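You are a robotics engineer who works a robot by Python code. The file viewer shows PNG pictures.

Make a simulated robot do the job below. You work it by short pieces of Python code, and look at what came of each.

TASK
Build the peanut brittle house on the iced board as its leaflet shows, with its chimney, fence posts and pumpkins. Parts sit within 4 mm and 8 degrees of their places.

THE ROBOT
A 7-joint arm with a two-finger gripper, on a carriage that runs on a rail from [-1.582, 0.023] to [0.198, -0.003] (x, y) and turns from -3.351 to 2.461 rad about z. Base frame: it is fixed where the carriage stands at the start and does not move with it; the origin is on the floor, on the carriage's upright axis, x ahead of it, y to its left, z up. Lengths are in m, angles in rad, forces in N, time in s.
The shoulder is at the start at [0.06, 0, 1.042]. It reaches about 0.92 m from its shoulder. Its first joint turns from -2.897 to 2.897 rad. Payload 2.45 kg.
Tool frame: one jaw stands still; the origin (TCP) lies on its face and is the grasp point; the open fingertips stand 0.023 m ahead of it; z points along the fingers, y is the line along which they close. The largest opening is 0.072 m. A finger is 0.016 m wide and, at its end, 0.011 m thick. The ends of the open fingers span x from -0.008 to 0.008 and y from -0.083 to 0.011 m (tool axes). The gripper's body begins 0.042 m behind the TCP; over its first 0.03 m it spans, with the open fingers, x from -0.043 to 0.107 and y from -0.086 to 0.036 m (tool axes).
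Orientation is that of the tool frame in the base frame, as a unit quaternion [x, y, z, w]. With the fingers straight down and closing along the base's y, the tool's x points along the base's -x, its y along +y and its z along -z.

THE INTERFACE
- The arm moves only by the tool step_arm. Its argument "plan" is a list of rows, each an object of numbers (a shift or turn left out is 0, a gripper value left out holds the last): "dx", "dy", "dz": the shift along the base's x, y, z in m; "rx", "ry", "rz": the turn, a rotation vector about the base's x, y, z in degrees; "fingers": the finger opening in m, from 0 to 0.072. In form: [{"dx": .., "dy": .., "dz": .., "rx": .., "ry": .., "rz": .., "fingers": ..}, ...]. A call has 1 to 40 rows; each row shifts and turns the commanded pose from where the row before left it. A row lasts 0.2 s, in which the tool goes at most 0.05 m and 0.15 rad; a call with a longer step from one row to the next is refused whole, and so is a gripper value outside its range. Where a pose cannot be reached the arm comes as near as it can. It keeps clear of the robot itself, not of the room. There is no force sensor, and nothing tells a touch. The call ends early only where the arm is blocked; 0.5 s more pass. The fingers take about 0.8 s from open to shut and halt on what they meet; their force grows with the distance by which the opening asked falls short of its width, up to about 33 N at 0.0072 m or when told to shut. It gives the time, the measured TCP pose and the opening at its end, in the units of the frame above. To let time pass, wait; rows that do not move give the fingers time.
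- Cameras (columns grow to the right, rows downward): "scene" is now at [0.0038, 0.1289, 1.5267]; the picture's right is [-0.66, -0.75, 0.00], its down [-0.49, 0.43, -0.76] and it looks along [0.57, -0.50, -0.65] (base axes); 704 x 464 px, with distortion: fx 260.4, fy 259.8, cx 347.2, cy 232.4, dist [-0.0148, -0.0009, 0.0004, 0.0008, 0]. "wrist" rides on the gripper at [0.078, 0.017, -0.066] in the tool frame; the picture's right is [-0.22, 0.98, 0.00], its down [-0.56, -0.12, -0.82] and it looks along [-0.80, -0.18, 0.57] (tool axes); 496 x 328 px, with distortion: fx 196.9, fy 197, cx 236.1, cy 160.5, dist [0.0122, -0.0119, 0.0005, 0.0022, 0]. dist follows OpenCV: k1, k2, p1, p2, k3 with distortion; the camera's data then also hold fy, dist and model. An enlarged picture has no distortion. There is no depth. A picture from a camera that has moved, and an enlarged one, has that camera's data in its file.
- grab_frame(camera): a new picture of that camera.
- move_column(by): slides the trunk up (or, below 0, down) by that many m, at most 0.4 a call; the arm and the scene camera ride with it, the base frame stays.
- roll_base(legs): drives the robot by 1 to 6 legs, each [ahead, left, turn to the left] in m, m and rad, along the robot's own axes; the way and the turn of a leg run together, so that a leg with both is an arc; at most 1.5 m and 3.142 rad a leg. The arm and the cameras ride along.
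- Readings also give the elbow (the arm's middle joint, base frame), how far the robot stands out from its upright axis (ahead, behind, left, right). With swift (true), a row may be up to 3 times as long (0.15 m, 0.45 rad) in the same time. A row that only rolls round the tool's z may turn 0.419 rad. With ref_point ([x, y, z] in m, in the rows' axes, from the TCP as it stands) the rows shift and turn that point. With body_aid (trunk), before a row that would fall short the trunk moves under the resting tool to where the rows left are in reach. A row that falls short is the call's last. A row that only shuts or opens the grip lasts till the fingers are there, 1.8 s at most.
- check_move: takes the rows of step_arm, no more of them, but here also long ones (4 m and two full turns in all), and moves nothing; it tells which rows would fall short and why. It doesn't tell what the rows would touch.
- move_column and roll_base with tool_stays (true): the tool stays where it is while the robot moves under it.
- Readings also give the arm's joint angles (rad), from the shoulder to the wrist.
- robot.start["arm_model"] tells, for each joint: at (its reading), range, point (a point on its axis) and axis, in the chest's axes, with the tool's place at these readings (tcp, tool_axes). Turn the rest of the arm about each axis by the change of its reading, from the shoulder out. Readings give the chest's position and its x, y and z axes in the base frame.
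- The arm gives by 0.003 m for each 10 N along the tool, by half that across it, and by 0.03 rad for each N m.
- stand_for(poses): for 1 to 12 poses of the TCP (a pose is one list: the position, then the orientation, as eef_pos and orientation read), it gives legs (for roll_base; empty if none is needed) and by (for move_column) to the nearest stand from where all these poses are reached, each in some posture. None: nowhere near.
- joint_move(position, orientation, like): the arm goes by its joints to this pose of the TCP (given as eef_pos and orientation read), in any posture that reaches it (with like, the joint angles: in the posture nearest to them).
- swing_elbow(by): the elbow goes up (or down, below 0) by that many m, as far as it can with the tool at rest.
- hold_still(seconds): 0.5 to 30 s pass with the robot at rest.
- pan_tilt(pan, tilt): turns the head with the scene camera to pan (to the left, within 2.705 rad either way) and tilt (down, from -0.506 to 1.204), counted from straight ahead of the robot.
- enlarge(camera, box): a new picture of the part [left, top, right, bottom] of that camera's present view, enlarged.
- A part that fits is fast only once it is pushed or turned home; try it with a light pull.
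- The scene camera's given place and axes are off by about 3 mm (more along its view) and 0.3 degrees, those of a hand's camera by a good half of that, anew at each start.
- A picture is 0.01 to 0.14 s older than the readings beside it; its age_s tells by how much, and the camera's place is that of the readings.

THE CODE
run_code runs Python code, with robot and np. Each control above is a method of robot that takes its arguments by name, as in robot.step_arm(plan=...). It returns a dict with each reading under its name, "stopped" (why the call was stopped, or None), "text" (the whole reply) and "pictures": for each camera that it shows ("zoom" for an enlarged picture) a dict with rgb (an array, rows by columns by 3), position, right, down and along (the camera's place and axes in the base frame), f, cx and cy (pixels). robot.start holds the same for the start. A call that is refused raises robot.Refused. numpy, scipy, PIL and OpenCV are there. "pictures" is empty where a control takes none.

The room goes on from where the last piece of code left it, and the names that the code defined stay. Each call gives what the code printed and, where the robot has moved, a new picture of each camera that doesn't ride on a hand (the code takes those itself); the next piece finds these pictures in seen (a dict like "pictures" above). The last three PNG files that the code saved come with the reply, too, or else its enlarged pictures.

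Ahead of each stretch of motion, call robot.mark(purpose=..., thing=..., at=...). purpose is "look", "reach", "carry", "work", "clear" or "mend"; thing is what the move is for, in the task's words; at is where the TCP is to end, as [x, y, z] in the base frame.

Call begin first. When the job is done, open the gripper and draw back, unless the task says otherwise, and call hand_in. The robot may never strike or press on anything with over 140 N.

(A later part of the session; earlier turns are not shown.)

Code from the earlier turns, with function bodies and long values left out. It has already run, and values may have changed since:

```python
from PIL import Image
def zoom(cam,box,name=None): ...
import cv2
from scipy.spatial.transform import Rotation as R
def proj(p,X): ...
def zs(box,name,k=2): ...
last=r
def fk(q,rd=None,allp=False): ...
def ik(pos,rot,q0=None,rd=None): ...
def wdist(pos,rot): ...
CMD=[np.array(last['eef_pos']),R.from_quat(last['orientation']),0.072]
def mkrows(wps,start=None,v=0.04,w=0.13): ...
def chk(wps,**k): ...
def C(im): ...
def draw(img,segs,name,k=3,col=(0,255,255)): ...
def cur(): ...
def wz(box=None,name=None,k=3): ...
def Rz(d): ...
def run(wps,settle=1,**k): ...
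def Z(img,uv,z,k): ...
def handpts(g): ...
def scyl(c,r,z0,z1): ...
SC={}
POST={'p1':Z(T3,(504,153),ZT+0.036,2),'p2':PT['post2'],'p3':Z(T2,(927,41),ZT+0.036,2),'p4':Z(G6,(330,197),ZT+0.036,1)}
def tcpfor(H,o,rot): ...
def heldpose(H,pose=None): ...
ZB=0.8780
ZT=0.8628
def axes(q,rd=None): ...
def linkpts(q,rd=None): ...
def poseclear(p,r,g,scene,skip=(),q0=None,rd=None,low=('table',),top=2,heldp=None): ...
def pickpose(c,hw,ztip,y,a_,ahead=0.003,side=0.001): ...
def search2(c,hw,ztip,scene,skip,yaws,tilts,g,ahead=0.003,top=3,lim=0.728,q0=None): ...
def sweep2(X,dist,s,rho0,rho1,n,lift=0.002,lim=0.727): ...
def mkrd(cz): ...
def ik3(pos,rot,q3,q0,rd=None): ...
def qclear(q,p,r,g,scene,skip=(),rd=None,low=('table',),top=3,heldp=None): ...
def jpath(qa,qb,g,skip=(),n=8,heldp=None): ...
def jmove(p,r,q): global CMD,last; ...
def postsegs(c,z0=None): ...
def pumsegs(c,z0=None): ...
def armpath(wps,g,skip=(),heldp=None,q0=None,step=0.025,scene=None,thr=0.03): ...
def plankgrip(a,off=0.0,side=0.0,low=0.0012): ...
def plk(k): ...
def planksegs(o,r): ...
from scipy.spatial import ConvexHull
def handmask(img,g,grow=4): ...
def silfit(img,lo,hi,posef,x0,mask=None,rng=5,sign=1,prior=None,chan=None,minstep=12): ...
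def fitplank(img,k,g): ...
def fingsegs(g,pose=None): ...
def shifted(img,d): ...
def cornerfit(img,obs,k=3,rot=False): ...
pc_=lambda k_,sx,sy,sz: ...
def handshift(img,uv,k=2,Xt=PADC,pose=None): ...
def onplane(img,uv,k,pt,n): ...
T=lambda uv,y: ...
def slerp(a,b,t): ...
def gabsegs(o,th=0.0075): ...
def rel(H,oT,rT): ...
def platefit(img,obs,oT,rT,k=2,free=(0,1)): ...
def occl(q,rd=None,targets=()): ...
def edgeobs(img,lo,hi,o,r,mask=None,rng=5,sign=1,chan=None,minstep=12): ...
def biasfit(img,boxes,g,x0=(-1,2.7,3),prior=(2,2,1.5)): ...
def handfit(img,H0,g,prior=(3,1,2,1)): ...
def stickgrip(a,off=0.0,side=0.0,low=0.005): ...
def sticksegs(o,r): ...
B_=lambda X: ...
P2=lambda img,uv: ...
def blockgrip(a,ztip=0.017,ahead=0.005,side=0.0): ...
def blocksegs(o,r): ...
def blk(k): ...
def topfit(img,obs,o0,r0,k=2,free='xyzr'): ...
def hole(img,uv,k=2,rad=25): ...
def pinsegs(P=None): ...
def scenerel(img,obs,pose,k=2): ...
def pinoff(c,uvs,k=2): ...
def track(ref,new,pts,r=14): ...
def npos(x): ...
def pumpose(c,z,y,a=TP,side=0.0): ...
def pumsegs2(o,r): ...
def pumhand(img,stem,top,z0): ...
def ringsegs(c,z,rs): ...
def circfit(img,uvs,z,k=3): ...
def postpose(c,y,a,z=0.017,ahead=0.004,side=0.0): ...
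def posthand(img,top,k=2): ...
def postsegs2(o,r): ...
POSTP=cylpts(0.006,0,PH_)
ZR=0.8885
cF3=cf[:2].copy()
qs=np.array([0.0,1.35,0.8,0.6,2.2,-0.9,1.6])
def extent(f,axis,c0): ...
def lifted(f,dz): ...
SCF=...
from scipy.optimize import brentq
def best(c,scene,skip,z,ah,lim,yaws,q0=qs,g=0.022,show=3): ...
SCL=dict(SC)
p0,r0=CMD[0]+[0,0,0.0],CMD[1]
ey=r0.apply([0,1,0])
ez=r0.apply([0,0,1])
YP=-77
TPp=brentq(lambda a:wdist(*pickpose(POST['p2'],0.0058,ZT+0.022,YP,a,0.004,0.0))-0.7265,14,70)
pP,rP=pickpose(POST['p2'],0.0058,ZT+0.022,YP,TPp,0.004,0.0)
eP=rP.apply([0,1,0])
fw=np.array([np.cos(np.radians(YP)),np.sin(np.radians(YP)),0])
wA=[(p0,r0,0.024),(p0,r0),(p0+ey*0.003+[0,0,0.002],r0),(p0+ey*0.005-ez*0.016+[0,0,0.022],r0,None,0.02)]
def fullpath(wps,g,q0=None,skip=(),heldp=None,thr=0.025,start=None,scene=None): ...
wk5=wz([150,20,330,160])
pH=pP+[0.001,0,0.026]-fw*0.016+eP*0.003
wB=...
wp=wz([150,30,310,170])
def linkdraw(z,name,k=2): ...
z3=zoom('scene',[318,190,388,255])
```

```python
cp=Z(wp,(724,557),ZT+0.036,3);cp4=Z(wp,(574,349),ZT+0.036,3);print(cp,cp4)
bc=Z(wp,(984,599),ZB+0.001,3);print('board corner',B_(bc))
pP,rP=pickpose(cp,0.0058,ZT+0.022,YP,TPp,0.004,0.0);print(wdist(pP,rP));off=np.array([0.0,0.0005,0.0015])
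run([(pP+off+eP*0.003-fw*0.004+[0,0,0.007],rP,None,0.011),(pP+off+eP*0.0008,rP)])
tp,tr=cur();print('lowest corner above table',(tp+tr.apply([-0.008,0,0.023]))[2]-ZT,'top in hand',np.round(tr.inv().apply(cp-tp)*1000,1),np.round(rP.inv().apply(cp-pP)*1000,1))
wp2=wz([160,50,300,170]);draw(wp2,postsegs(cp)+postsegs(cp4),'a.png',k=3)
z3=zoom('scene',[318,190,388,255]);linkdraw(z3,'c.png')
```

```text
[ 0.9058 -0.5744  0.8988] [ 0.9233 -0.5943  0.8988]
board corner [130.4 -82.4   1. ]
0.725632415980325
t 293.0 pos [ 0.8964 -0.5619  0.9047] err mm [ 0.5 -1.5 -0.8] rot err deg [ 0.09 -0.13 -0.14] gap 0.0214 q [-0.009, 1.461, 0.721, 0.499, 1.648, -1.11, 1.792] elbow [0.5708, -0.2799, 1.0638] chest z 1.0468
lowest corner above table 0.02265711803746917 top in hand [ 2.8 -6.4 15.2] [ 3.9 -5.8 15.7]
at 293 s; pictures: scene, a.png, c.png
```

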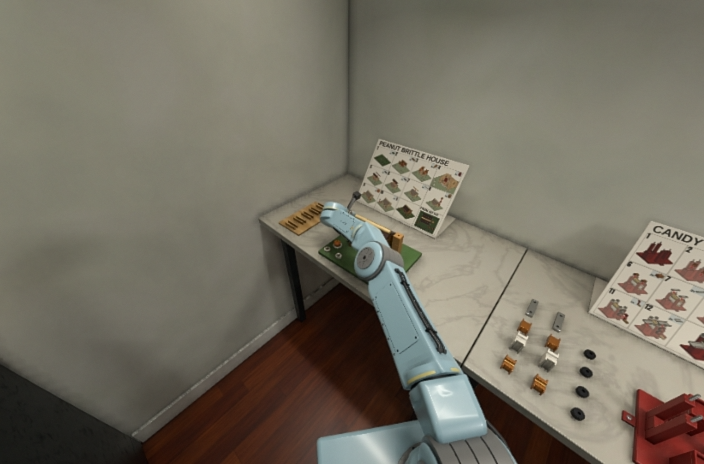

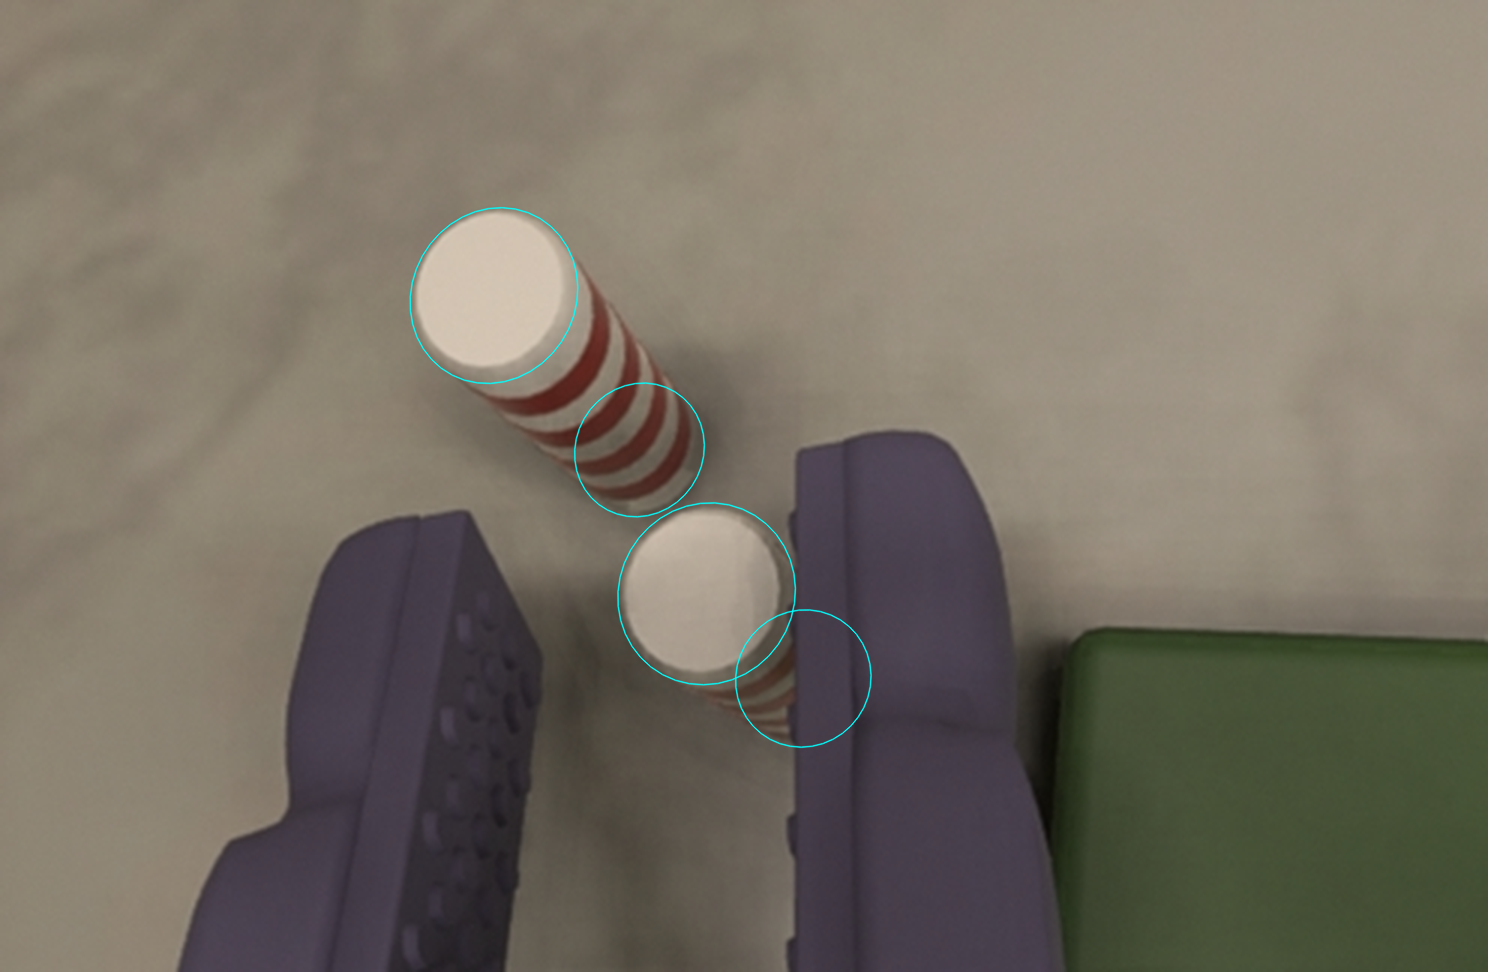

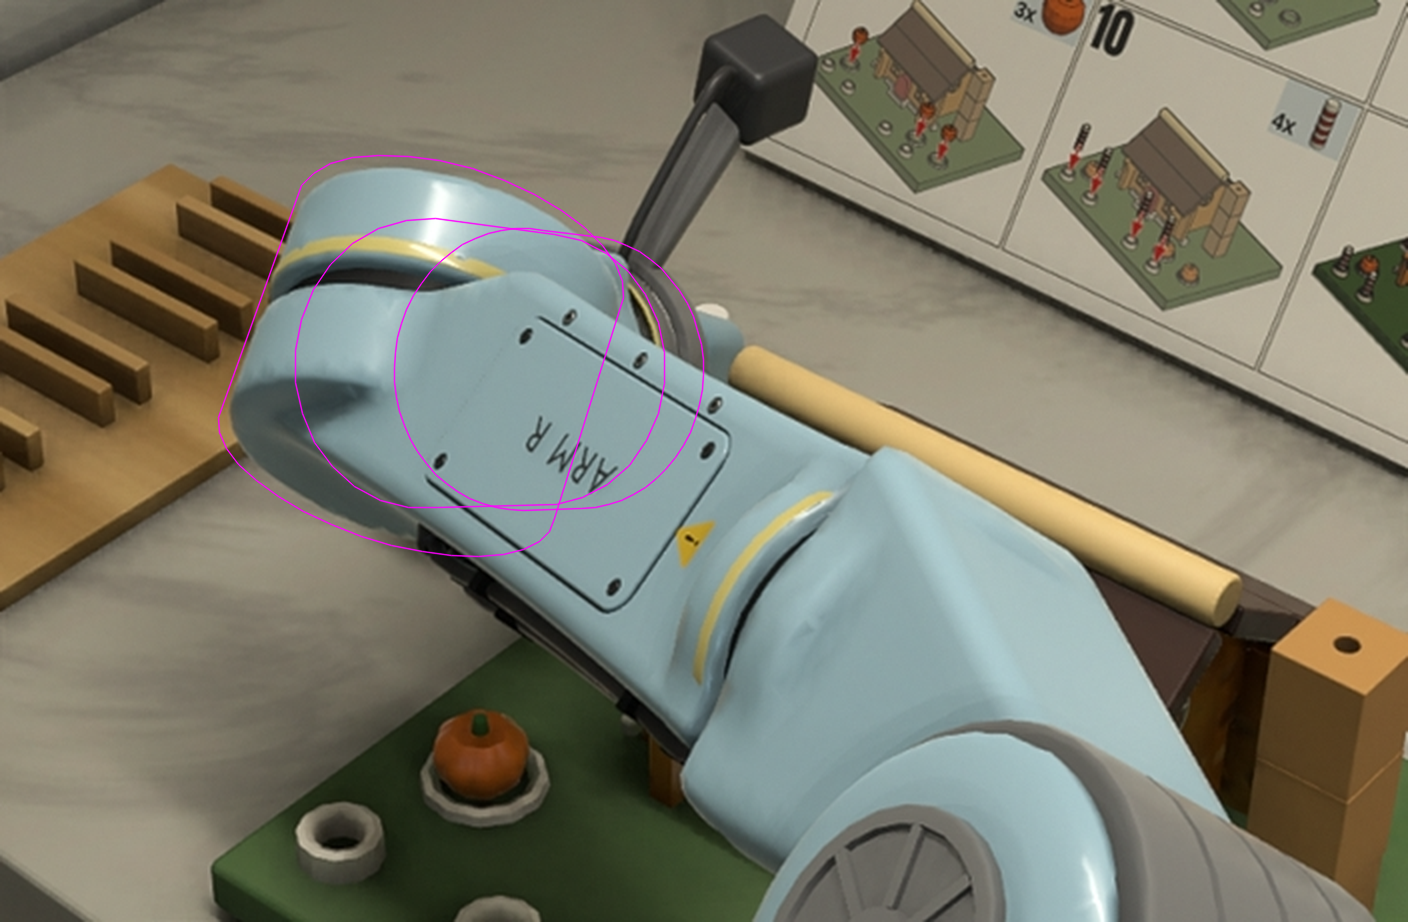

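```python
run([(CMD[0]-eP*0.0009,CMD[1],0.0082)],settle=4)
wp3=wz([160,50,300,170]);HQ=posthand(wp3,(727,585),3);draw(wp3,postsegs2(*heldpose(HQ))+postsegs(cp4),'a.png',k=3)
```

```text
t 294.4 pos [ 0.8967 -0.5618  0.9046] err mm [-0.1 -1.5 -0.9] rot err deg [ 0.14 -0.07 -0.21] gap 0.0109 q [-0.01, 1.463, 0.721, 0.496, 1.649, -1.112, 1.791] elbow [0.5683, -0.2789, 1.0643] chest z 1.0468
at 294 s; pictures: scene, a.png
```

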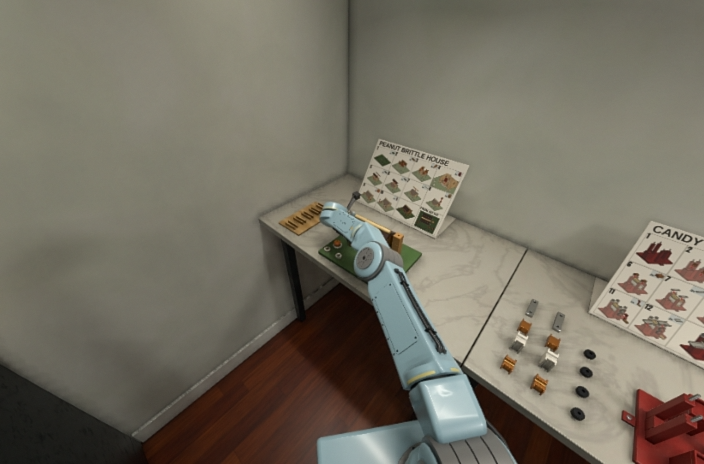

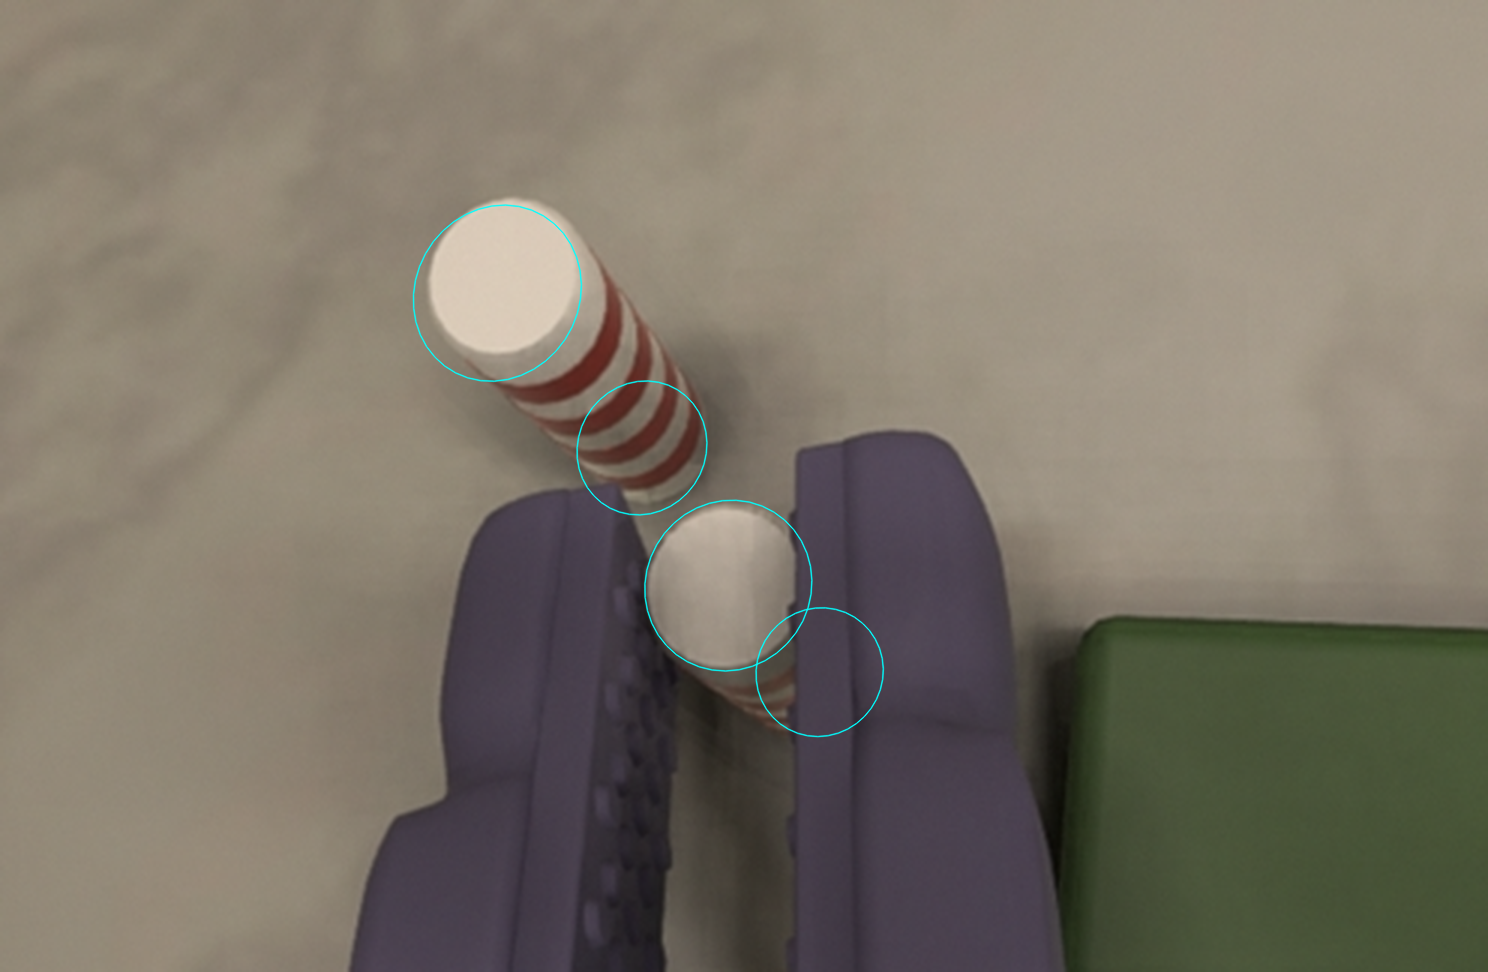

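```python
HQ=posthand(wp3,(726,585),3);del SC['p2'],SCL['p2'],SCF['p2']
cF=np.array([0.7965,-0.3668])
YQ=-70;rotq=Rz(YQ-YP);fq=np.array([np.cos(np.radians(YQ)),np.sin(np.radians(YQ)),0])
pQ,rQ=tcpfor(HQ,np.r_[cF,ZB+0.018]-fq*0.028,rotq);p0,r0=CMD[0].copy(),CMD[1]
wC=[(p0+[0.0,0.008,0.024],r0,None,0.026),(p0+[-0.001,0.035,0.055],r0),(np.array([0.878,-0.44,0.985]),slerp(r0,rQ,0.2),None,0.048),(np.array([0.815,-0.345,0.972]),slerp(r0,rQ,0.9),None,0.048),(pQ,rQ,None,0.025)]
hp=HQ[1].apply(POSTP)+HQ[0]
q=fullpath(wC+[tcpfor(HQ,np.r_[cF,ZB+0.013],rotq),tcpfor(HQ,np.r_[cF,ZB+0.002],rotq)],0.012,heldp=hp);chk(wC)
```

```text
[(('held', 'f2'), (-0.0033, '34/34')), (('held', 'board'), (-0.0017, '34/34')), (('held', 'table'), (0.0089, '1/34')), (('fix', 'f2'), (0.0103, '34/34')), (('mov', 'f2'), (0.0103, '34/34')), (('mov', 'p4'), (0.0154, '1/34')), (('fix', 'board'), (0.0163, '1/34')), (('ring', 'fu'), (0.0171, '1/34')), (('held', 'p4'), (0.0181, '1/34')), (('link', 'fu'), (0.0183, '1/34')), (('ring', 'ridge'), (0.0195, '2/34')), (('ring', 'ru'), (0.0215, '2/34')), (('body', 'fu'), (0.0249, '3/34'))] [ 0.06  0.97  0.63  1.77  1.51 -1.36  2.74] [ 0.512 -0.265  1.252]
11 rows; max wrist dist 0.7204 every row is in reach
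at 294 s; pictures: scene
```

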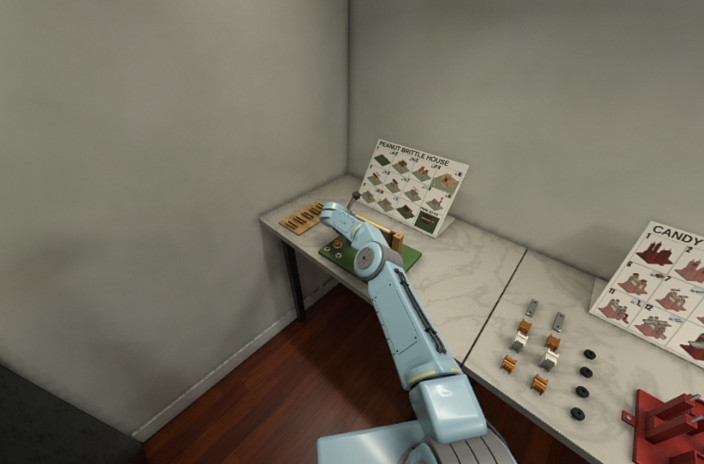

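```python
YQ=-62;rotq=Rz(YQ-YP);fq=np.array([np.cos(np.radians(YQ)),np.sin(np.radians(YQ)),0])
pQ,rQ=tcpfor(HQ,np.r_[cF,ZB+0.018]-fq*0.028,rotq)
wC=[(p0+[0.0,0.008,0.024],r0,None,0.026),(p0+[-0.001,0.035,0.055],r0),(np.array([0.878,-0.44,0.985]),slerp(r0,rQ,0.2),None,0.048),(np.array([0.81,-0.35,0.972]),slerp(r0,rQ,0.9),None,0.048),(pQ,rQ,None,0.025)]
q=fullpath(wC,0.012,heldp=hp)
robot.mark(purpose='carry',thing='fence post',at=[float(v) for v in tcpfor(HQ,np.r_[cF,ZB+0.002],rotq)[0]])
run(wC)
wq=wz([175,50,295,160]);draw(wq,postsegs2(*heldpose(HQ))+ringsegs(cF,ZR,(0.0112,)),'a.png',k=3)
w3=wz(None,'b.png');z3=zs([318,205,408,285],'c.png')
```

```text
[(('held', 'table'), (0.0089, '1/30')), (('held', 'f2'), (0.0093, '30/30')), (('held', 'board'), (0.0143, '30/30')), (('mov', 'p4'), (0.0154, '1/30')), (('fix', 'board'), (0.0163, '1/30')), (('ring', 'fu'), (0.0171, '1/30')), (('held', 'p4'), (0.0181, '1/30')), (('link', 'fu'), (0.0183, '1/30')), (('ring', 'ridge'), (0.0195, '2/30')), (('ring', 'ru'), (0.0215, '2/30')), (('body', 'fu'), (0.0249, '3/30'))] [ 0.12  0.9   0.69  1.92  1.39 -1.32  2.75] [ 0.49  -0.268  1.275]
t 297.1 pos [ 0.7723 -0.3334  0.939 ] err mm [ 0.  -2.   1.2] rot err deg [-0.   -0.41 -0.49] gap 0.0109 q [0.134, 0.911, 0.716, 1.913, 1.395, -1.344, 2.747] elbow [0.4862, -0.2737, 1.271] chest z 1.047
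at 297 s; pictures: scene, a.png, b.png, c.png
```

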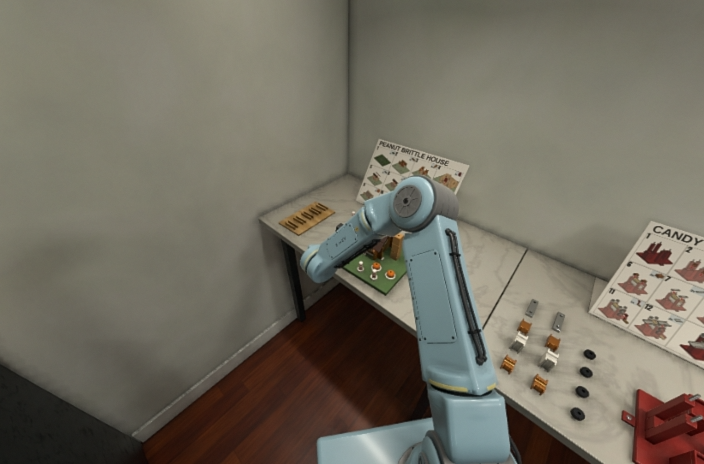

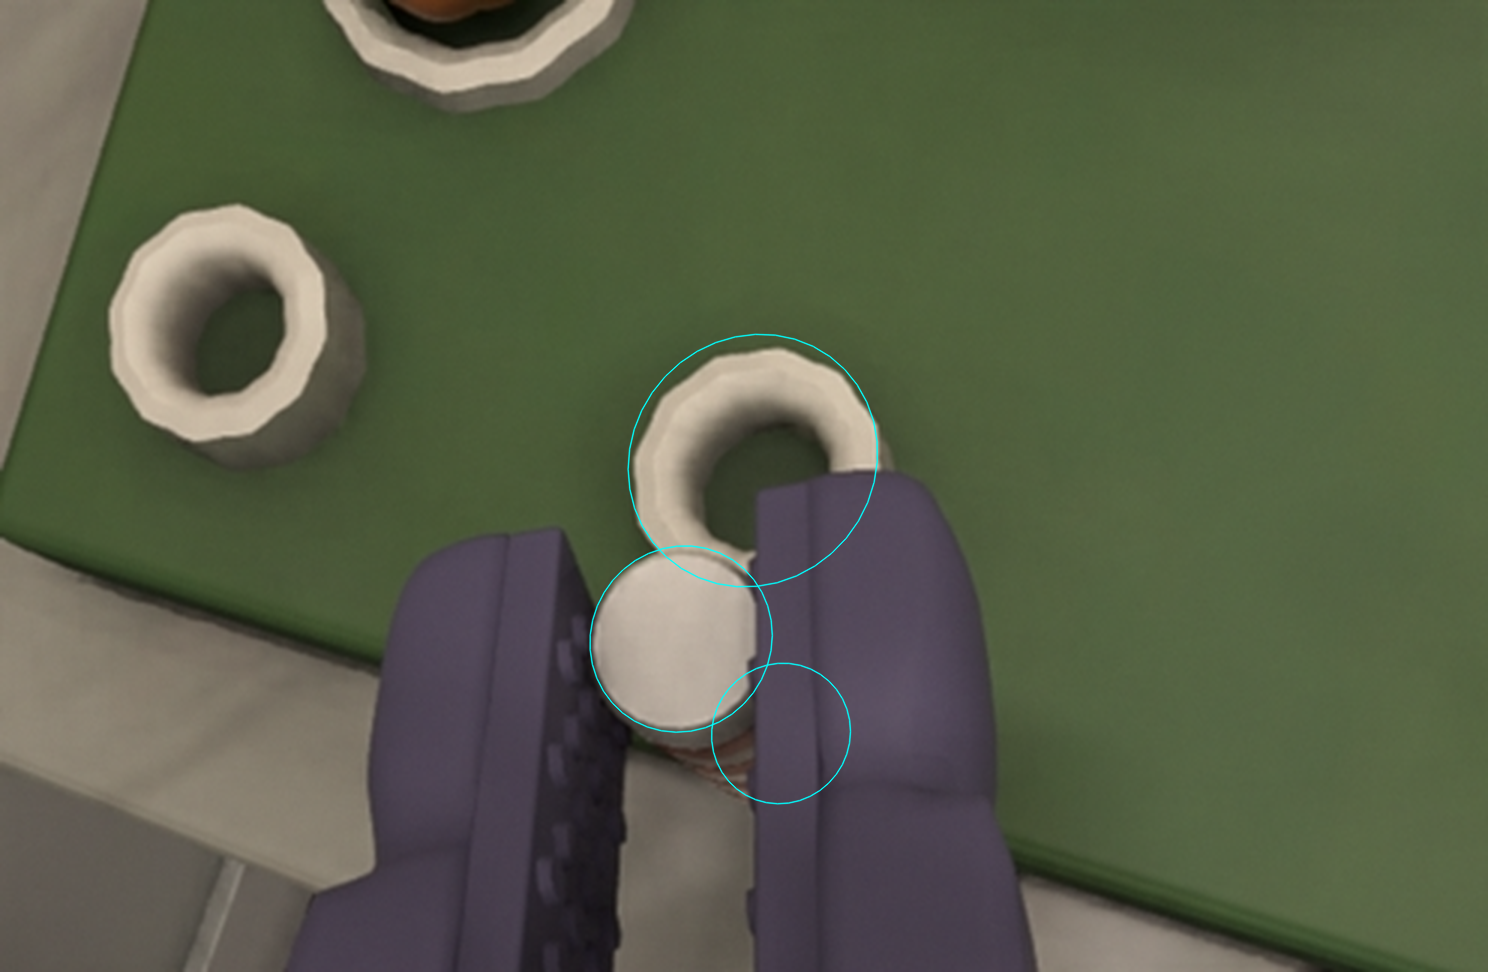

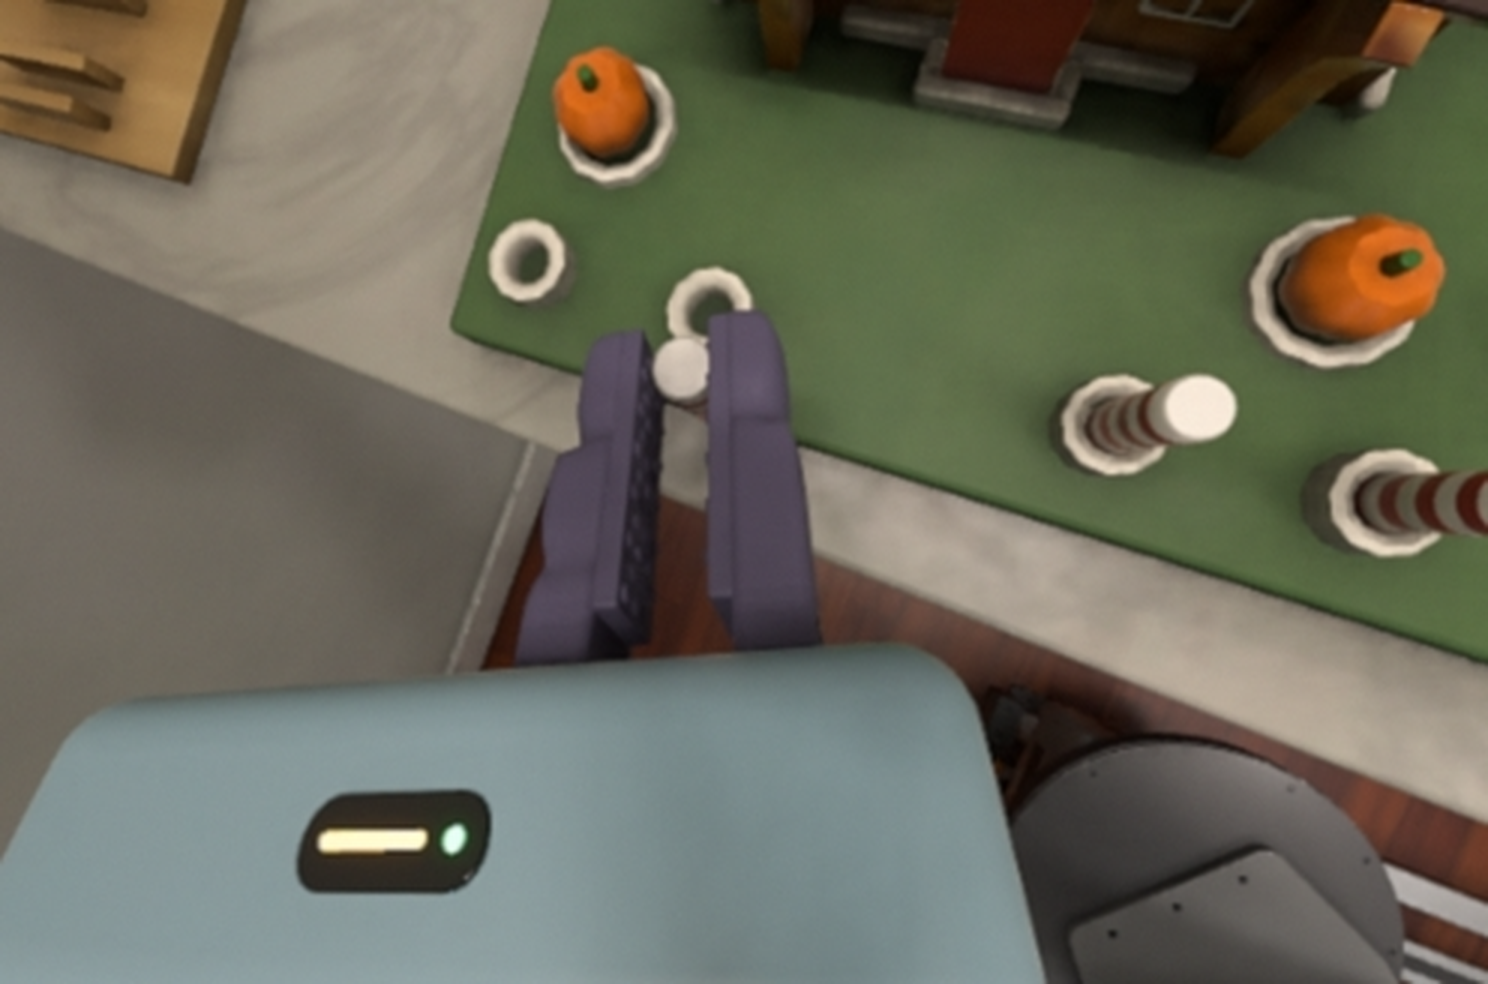

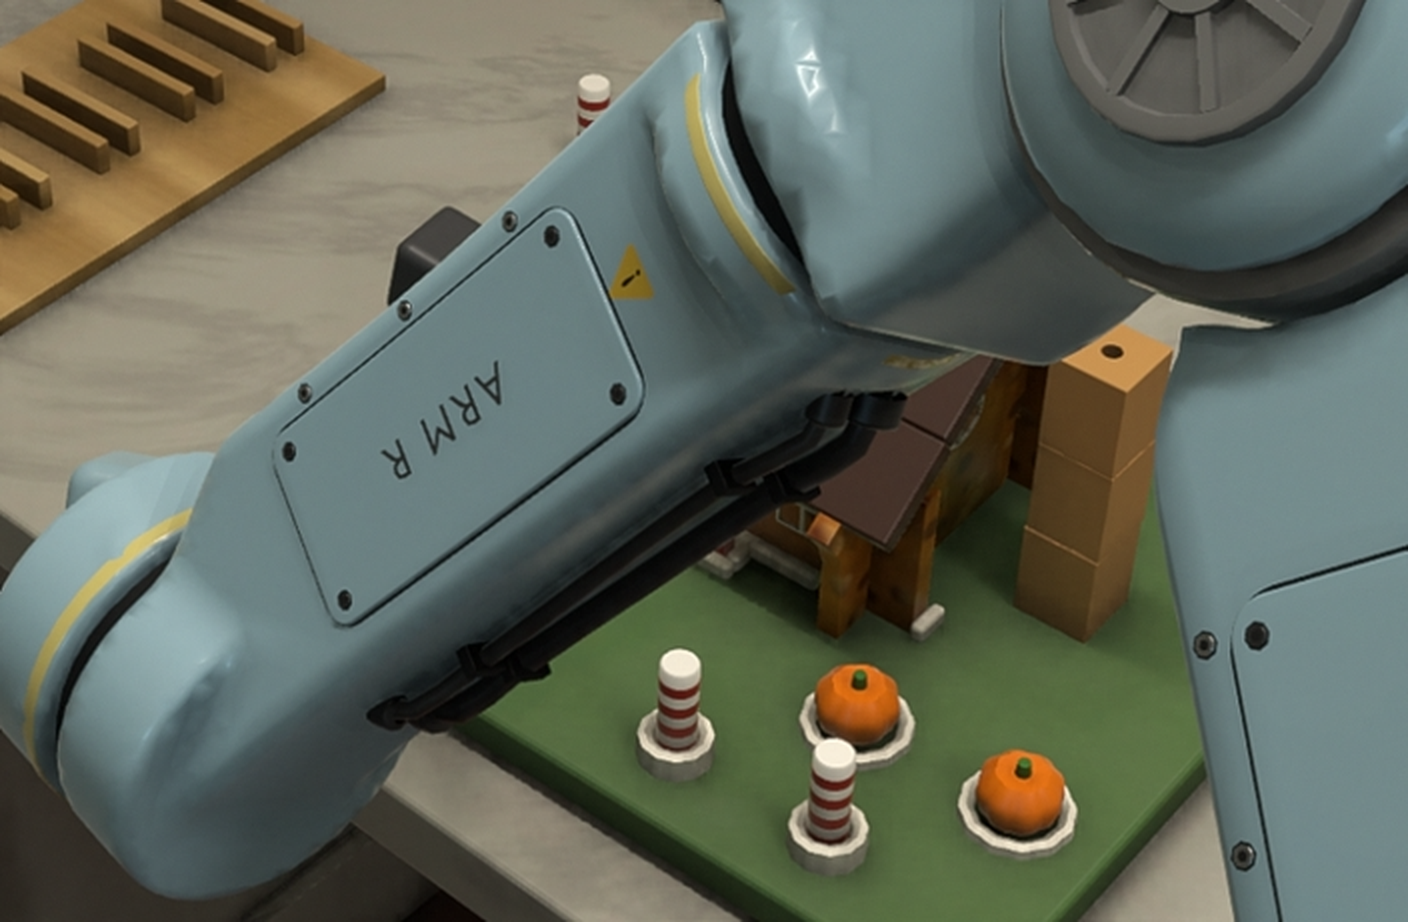

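```python
print(np.round(HQ[0]*1000,1))
cf1=circfit(wq,[(237,205),(291,226),(322,275),(326,337),(300,397),(256,432),(195,440),(143,417),(113,367),(110,307),(136,254),(183,214)],ZR)
cf=circfit(wq,[(778,348),(838,370),(877,424),(716,358),(661,396),(634,461),(640,525)],ZR)
print(np.linalg.norm(cf1[:2]-cf[:2]))
for z_ in (0.8865,0.8885,0.8905):
    print(z_,np.linalg.norm(Z(w3,(528,261),z_,3)-Z(w3,(1116,424),z_,3)),np.linalg.norm(Z(w3,(528,261),z_,3)-Z(w3,(1386,502),z_,3)))
cF2=cf[:2].copy();wl=wz([130,0,360,152])
HQ[0][1]=(HQ[0][1]-0.0049)/2
LMp=[np.r_[cf1[:2],ZR],Z(w3,(587,75),ZB+0.024,3),Z(w3,(612,180),ZB+0.006,3)]
p1,r1=tcpfor(HQ,np.r_[cF2,ZR+0.0025],rotq)
run([(p1+[0.0006,0.001,0],r1,None,0.014)])
wn=wz([130,0,360,152]);d_=track(wl,wn,LMp,r=24);rel(HQ,np.r_[cF2,ZR],R.identity())
wq2=wz([150,80,300,180]);draw(wq2,postsegs2(*heldpose(HQ))+ringsegs(cF2,ZR,(cf[2],))+ringsegs(cf1,ZR,(cf1[2],)),'a.png',k=3)
```

```text
[-27.2  -4.8  35. ]
circle [ 0.8501 -0.3642  0.0113] res mm [-0.02  0.08 -0.09 -0.07  0.09  0.08 -0.11  0.02 -0.03  0.1  -0.1   0.05]
circle [ 0.7956 -0.3658  0.0113] res mm [-0.07  0.05  0.02 -0.11  0.17 -0.03 -0.04]
0.05452195573652942
0.8865 0.15507524484470211 0.20962746985923555
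0.8885 0.1530257189790323 0.20685696369584589
0.8905 0.15097619311336266 0.20408645753245636
t 298.1 pos [ 0.7862 -0.355   0.9322] err mm [ 1.2 -0.8 -0.6] rot err deg [ 0.05 -0.24 -0.09] gap 0.0109 q [0.157, 0.953, 0.724, 1.838, 1.363, -1.307, 2.672] elbow [0.4867, -0.2878, 1.2573] chest z 1.0449
    [0.25 0.32] 0.99
    [-0.03  0.7 ] 0.95
    [0.25 0.23] 0.98
off (len,up,normal) mm [2.  0.2 1.9] deg [ 0.02 -0.25 14.91]
at 298 s; pictures: scene, a.png
```

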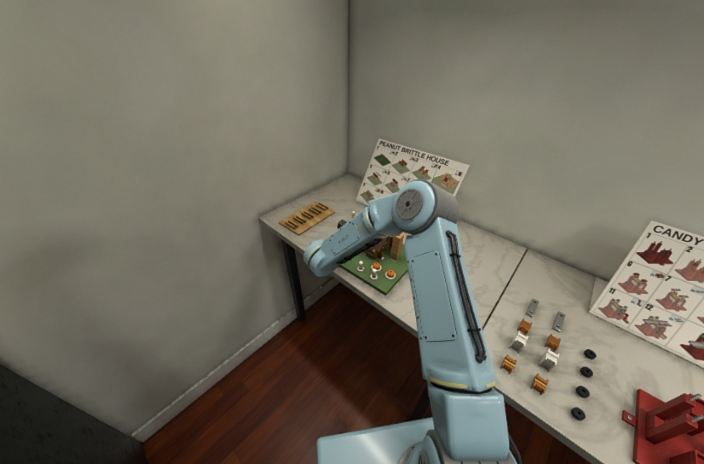

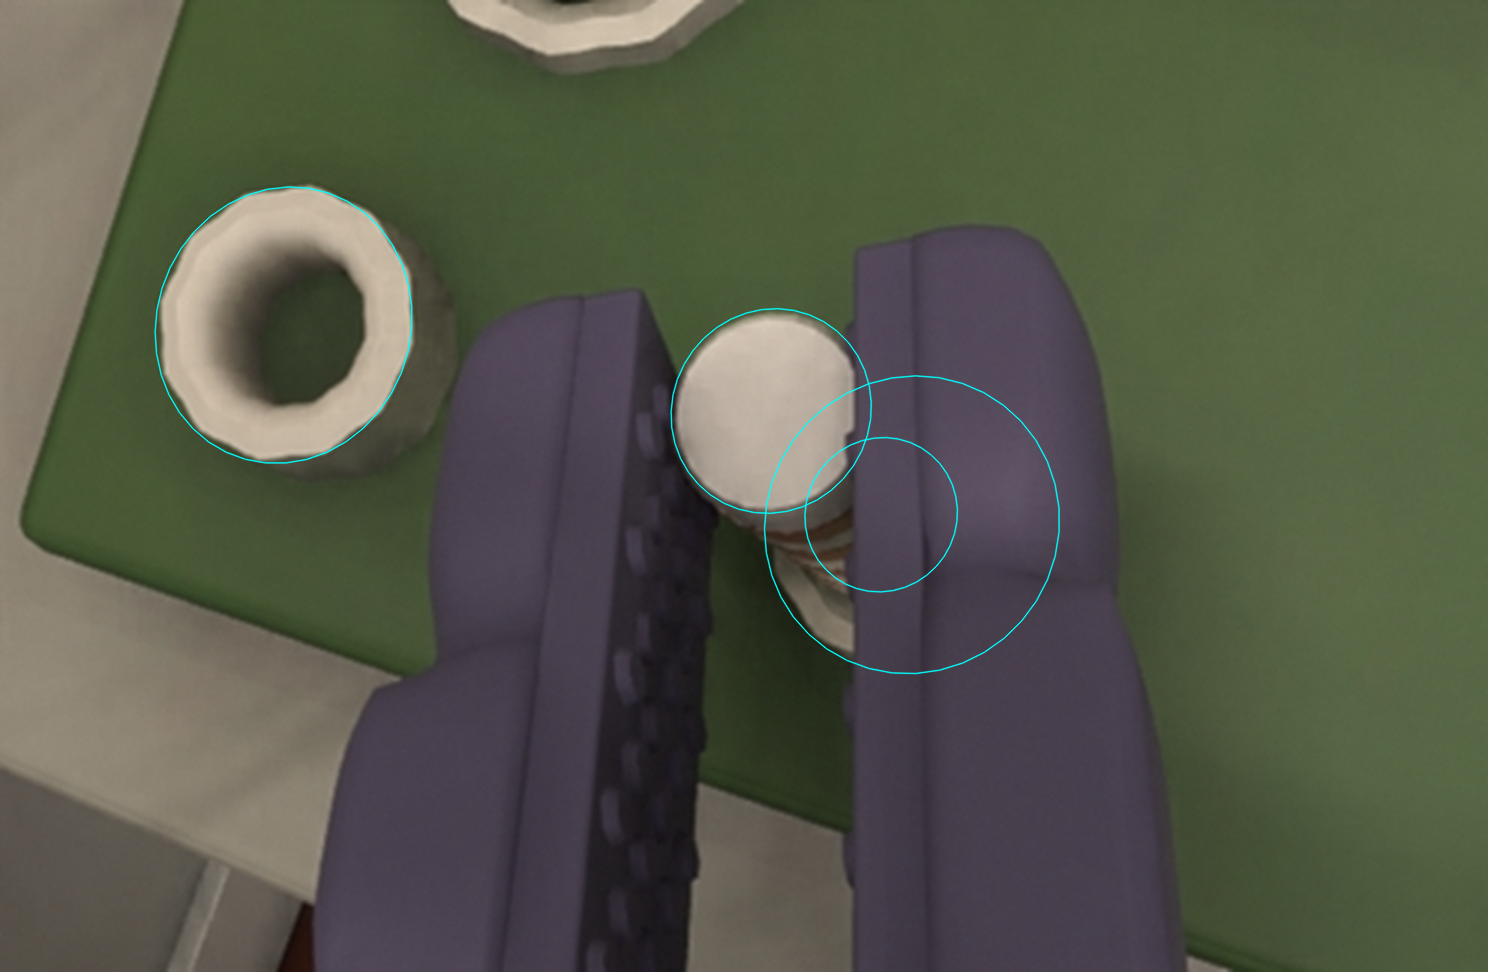

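```python
run([(CMD[0]+[-0.0011,-0.0003,-0.002],CMD[1])])
wn=wz([130,0,360,152]);d_=track(wl,wn,LMp,r=24);o_,r_=heldpose(HQ);e_=o_+d_-np.r_[cF2,ZR];print(np.round(e_*1000,1))
if np.linalg.norm(e_[:2])<0.0012:
    run([(CMD[0]+np.r_[-e_[:2]*0.3,-0.008],CMD[1],None,0.004)])
    rel(HQ,np.r_[cF2,ZB],R.identity())
wq2=wz([150,80,300,180]);draw(wq2,postsegs2(*heldpose(HQ))+ringsegs(cF2,ZR,(cf[2],))+ringsegs(cf1,ZR,(cf1[2],)),'a.png',k=3)
```

```text
t 298.8 pos [ 0.7851 -0.3556  0.9299] err mm [ 1.1 -1.1 -0.9] rot err deg [ 0.01 -0.25 -0.1 ] gap 0.0109 q [0.159, 0.955, 0.721, 1.843, 1.358, -1.311, 2.681] elbow [0.4867, -0.2878, 1.2573] chest z 1.045
    [0.1  0.63] 0.99
    [-0.06  0.69] 0.96
    [0.03 0.38] 0.99
[ 0.8  0.2 -0.4]
t 299.7 pos [ 0.7833 -0.3555  0.9227] err mm [-0.4 -1.  -0.1] rot err deg [-0.06 -0.37 -0.07] gap 0.0109 q [0.155, 0.967, 0.712, 1.847, 1.342, -1.316, 2.702] elbow [0.4877, -0.2877, 1.2484] chest z 1.045
off (len,up,normal) mm [-0.9 -0.4  3. ] deg [-0.11 -0.36 14.93]
at 300 s; pictures: scene, a.png
```

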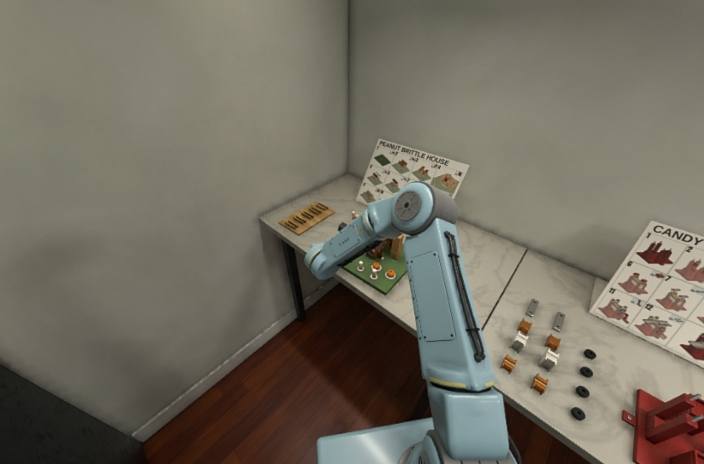

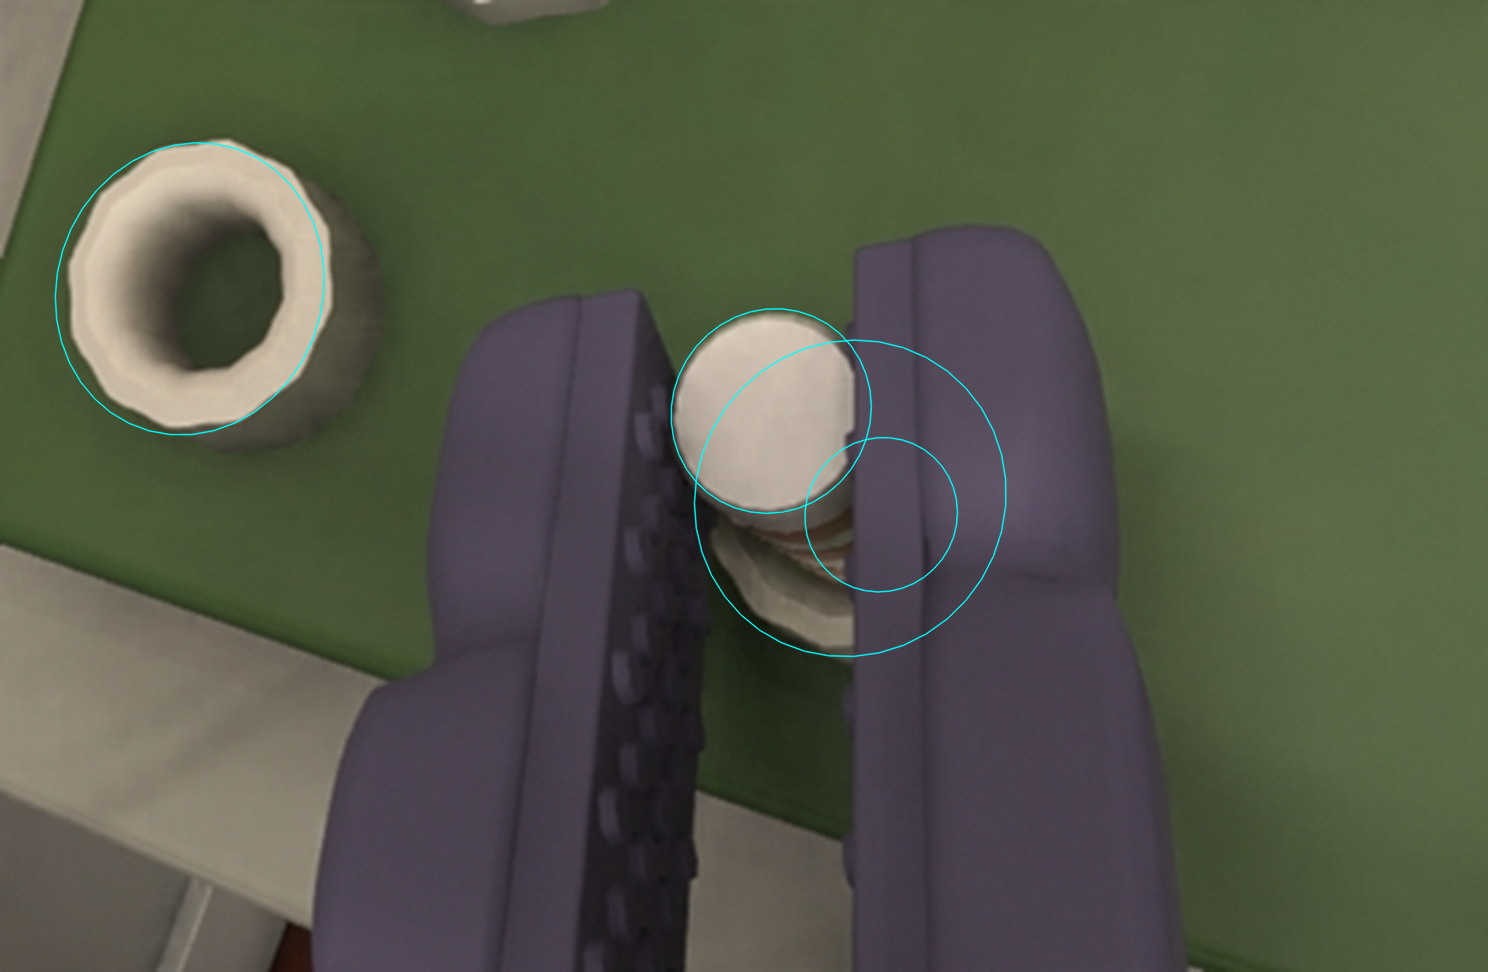

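```python
SC['P2']=SCL['P2']=scyl(np.r_[cF2,0],0.006,ZB,ZB+0.039)
def moved(f,d): return lambda X:f(X-np.array(d))
SCG=dict(SCL)
for k in ('fl','fu','ru','rl','ridge','board','gf','wr','wf'): SCG[k]=moved(SCL[k],[0.001,0.001,0])
SCG['p4']=scyl(cp4,0.006,ZT,ZT+0.036)
qs=np.array([-0.01,1.46,0.72,0.5,1.65,-1.1,1.79])
for z,ah,lim in ((0.026,0.004,0.728),(0.027,0.003,0.728),(0.028,0.004,0.728),(0.027,0.003,0.729)):
    print('p4',z,ah,lim);best(cp4,SCG,('p4',),z,ah,lim,np.arange(-76,-62,1.0),q0=qs,show=2)
```

```text
p4 0.026 0.004 0.728
    (0.0064, np.float64(-68.0), 27.7, [(0.0064, 'disc', 'fl'), (0.0067, 'link', 'fu'), (0.0068, 'box', 'board')], [0.0, 1.48, 0.67, 0.47, 1.52, -0.88, 1.69])
    (0.0053, np.float64(-67.0), 29.1, [(0.0053, 'link', 'fu'), (0.008, 'link', 'ridge'), (0.0086, 'box', 'board')], [0.01, 1.48, 0.69, 0.47, 1.54, -0.87, 1.64])
p4 0.027 0.003 0.728
    (0.0071, np.float64(-68.0), 28.5, [(0.0071, 'link', 'fu'), (0.0088, 'box', 'board'), (0.0094, 'disc', 'fl')], [0.01, 1.48, 0.68, 0.47, 1.53, -0.89, 1.67])
    (0.0068, np.float64(-69.0), 26.9, [(0.0068, 'box', 'board'), (0.0076, 'disc', 'fl'), (0.0083, 'link', 'fu')], [-0.0, 1.48, 0.66, 0.47, 1.51, -0.9, 1.73])
p4 0.028 0.004 0.728
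    (0.007, np.float64(-68.0), 27.8, [(0.007, 'link', 'fu'), (0.0083, 'disc', 'fl'), (0.009, 'box', 'board')], [0.0, 1.48, 0.67, 0.47, 1.52, -0.88, 1.69])
    (0.0067, np.float64(-69.0), 26.2, [(0.0067, 'disc', 'fl'), (0.007, 'box', 'board'), (0.0083, 'link', 'fu')], [-0.0, 1.48, 0.65, 0.47, 1.5, -0.89, 1.74])
p4 0.027 0.003 0.729
    (0.008, np.float64(-69.0), 27.8, [(0.008, 'box', 'board'), (0.0089, 'link', 'fu'), (0.0098, 'disc', 'fl')], [-0.01, 1.49, 0.68, 0.45, 1.53, -0.9, 1.69])
    (0.0079, np.float64(-68.0), 29.3, [(0.0079, 'link', 'fu'), (0.0099, 'box', 'board'), (0.0103, 'link', 'ridge')], [0.0, 1.48, 0.7, 0.45, 1.56, -0.89, 1.63])
at 300 s; pictures: none, as the robot has not moved
```

```python
p0,r0=CMD[0]+[0,0,-0.0012],CMD[1];ey=r0.apply([0,1,0]);ez=r0.apply([0,0,1])
YP=-68;ZG,AH=0.0265,0.0033
TPp=brentq(lambda a:wdist(*pickpose(cp4,0.0058,ZT+ZG,YP,a,AH,0.0))-0.728,14,70);print(TPp)
pP,rP=pickpose(cp4,0.0058,ZT+ZG,YP,TPp,AH,0.0);eP=rP.apply([0,1,0]);fw=np.array([np.cos(np.radians(YP)),np.sin(np.radians(YP)),0])
wA=[(p0,r0,0.024),(p0,r0),(p0+ey*0.003+[0,0,0.002],r0),(p0+ey*0.005-ez*0.012+[0,0,0.024],r0,None,0.02)]
pH=pP+[0,0,0.022]-fw*0.008+eP*0.002
wB=[(np.array([0.82,-0.375,0.985]),slerp(r0,rP,0.3),0.022,0.048),(np.array([0.892,-0.47,0.985]),slerp(r0,rP,0.9),None,0.048),(pH+[0.0,0.026,0.026],rP,None,0.048),(pH,rP,None,0.02)]
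q=fullpath(wA+wB,0.022,scene=SCG);q=fullpath([(pP+eP*0.002-fw*0.002+[0,0,0.008],rP),(pP,rP)],0.022,q0=q,start=(pH,rP,0.022),scene=SCG);chk(wA+wB+[(pP,rP)])
```

```text
28.237278635134423
[(('fix', 'P2'), (-0.0007, '1/34')), (('ring', 'ridge'), (0.0076, '34/34')), (('link', 'ridge'), (0.0082, '34/34')), (('ring', 'fu'), (0.009, '34/34')), (('mov', 'P2'), (0.0092, '4/34')), (('fix', 'f2'), (0.0101, '1/34')), (('link', 'fu'), (0.0102, '34/34')), (('ring', 'ru'), (0.012, '34/34')), (('mov', 'f2'), (0.0126, '1/34')), (('link', 'ru'), (0.0135, '34/34')), (('body', 'fu'), (0.0198, '32/34')), (('fix', 'board'), (0.0207, '1/34')), (('mov', 'board'), (0.0207, '1/34')), (('body', 'ridge'), (0.0221, '31/34'))] [ 0.06  1.41  0.75  0.62  1.45 -0.95  1.77] [ 0.554 -0.299  1.082]
[(('fix', 'p4'), (-0.0002, '3/3')), (('link', 'fu'), (0.0069, '3/3')), (('ring', 'ridge'), (0.0073, '1/3')), (('ring', 'fu'), (0.0077, '1/3')), (('link', 'ridge'), (0.0079, '2/3')), (('box', 'board'), (0.008, '3/3')), (('mov', 'p4'), (0.0083, '2/3')), (('disc', 'fl'), (0.0084, '3/3')), (('link', 'fl'), (0.0101, '3/3'))] [ 0.02  1.49  0.76  0.47  1.46 -0.91  1.68] [ 0.565 -0.287  1.05 ]
15 rows; max wrist dist 0.7280 every row is in reach
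at 300 s; pictures: scene
```

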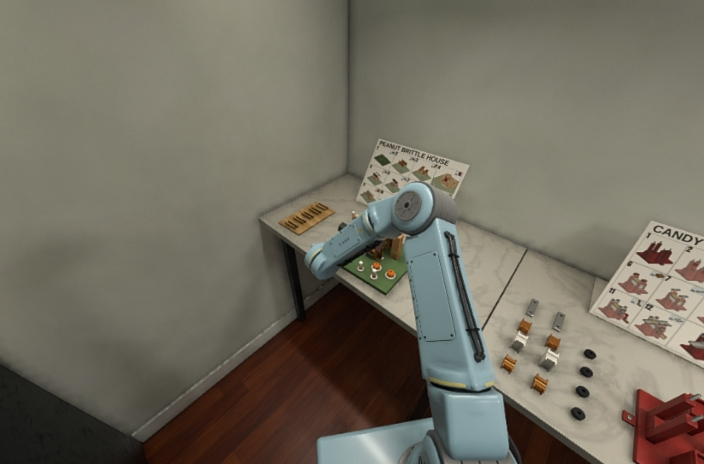

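```python
def at_tip(y,a,d): 
    p,r=pickpose(cp4,0.0058,ZT+ZG,y,a,AH,0.0);return p+np.array(d),r
pH,rH=at_tip(-71,TPp,np.array([0,0,0.02])-fw*0.011+eP*0.001)
pG,rG=at_tip(-74,TPp,np.array([0,0,0.045])-fw*0.04)
wB=[(np.array([0.82,-0.375,0.985]),slerp(r0,rG,0.3),0.022,0.048),(np.array([0.89,-0.465,0.985]),slerp(r0,rG,0.9),None,0.048),(pG,rG,None,0.045),(pH,rH,None,0.016)]
print(wdist(pH,rH),wdist(pG,rG));q=fullpath(wA+wB,0.022,scene=SCG)
robot.mark(purpose='clear',thing='fence post',at=[float(v) for v in wA[-1][0]])
run(wA,settle=0)
wk6=wz([150,60,330,200]);draw(wk6,postsegs(cF2,ZB+0.002)[1:]+ringsegs(cF2,ZR,(0.0112,)),'a.png',k=2)
robot.mark(purpose='reach',thing='fence post',at=[float(v) for v in pP])
run(wB)
wp=wz([160,50,320,190]);draw(wp,postsegs(cp4),'b.png',k=3)
z3=zoom('scene',[325,195,385,250]);linkdraw(z3,'c.png')
```

```text
0.7227627798315422 0.7056830673458033
[(('fix', 'P2'), (-0.0007, '1/34')), (('mov', 'P2'), (0.0092, '4/34')), (('fix', 'f2'), (0.0101, '1/34')), (('mov', 'f2'), (0.0126, '1/34')), (('fix', 'p4'), (0.013, '34/34')), (('ring', 'ridge'), (0.0145, '34/34')), (('ring', 'fu'), (0.0149, '34/34')), (('link', 'ridge'), (0.0157, '34/34')), (('link', 'fu'), (0.0163, '34/34')), (('mov', 'p4'), (0.0164, '34/34')), (('ring', 'ru'), (0.0196, '33/34')), (('fix', 'board'), (0.0207, '1/34')), (('mov', 'board'), (0.0207, '1/34')), (('body', 'fu'), (0.0223, '32/34'))] [ 0.02  1.43  0.74  0.56  1.49 -1.    1.78] [ 0.562 -0.289  1.075]
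t 301.2 pos [ 0.7737 -0.3493  0.9508] err mm [-0.9 -1.3 -1.3] rot err deg [ 0.33 -0.06 -0.07] gap 0.0239 q [0.176, 0.897, 0.74, 1.888, 1.391, -1.299, 2.667] elbow [0.4764, -0.2816, 1.278] chest z 1.045
t 303.6 pos [ 0.9062 -0.574   0.9254] err mm [-1.  -3.7 -1.9] rot err deg [ 0.04  0.02 -0.48] gap 0.0223 q [0.016, 1.44, 0.723, 0.531, 1.515, -0.997, 1.765] elbow [0.5633, -0.2817, 1.0744] chest z 1.0461
at 304 s; pictures: scene, a.png, b.png, c.png
```

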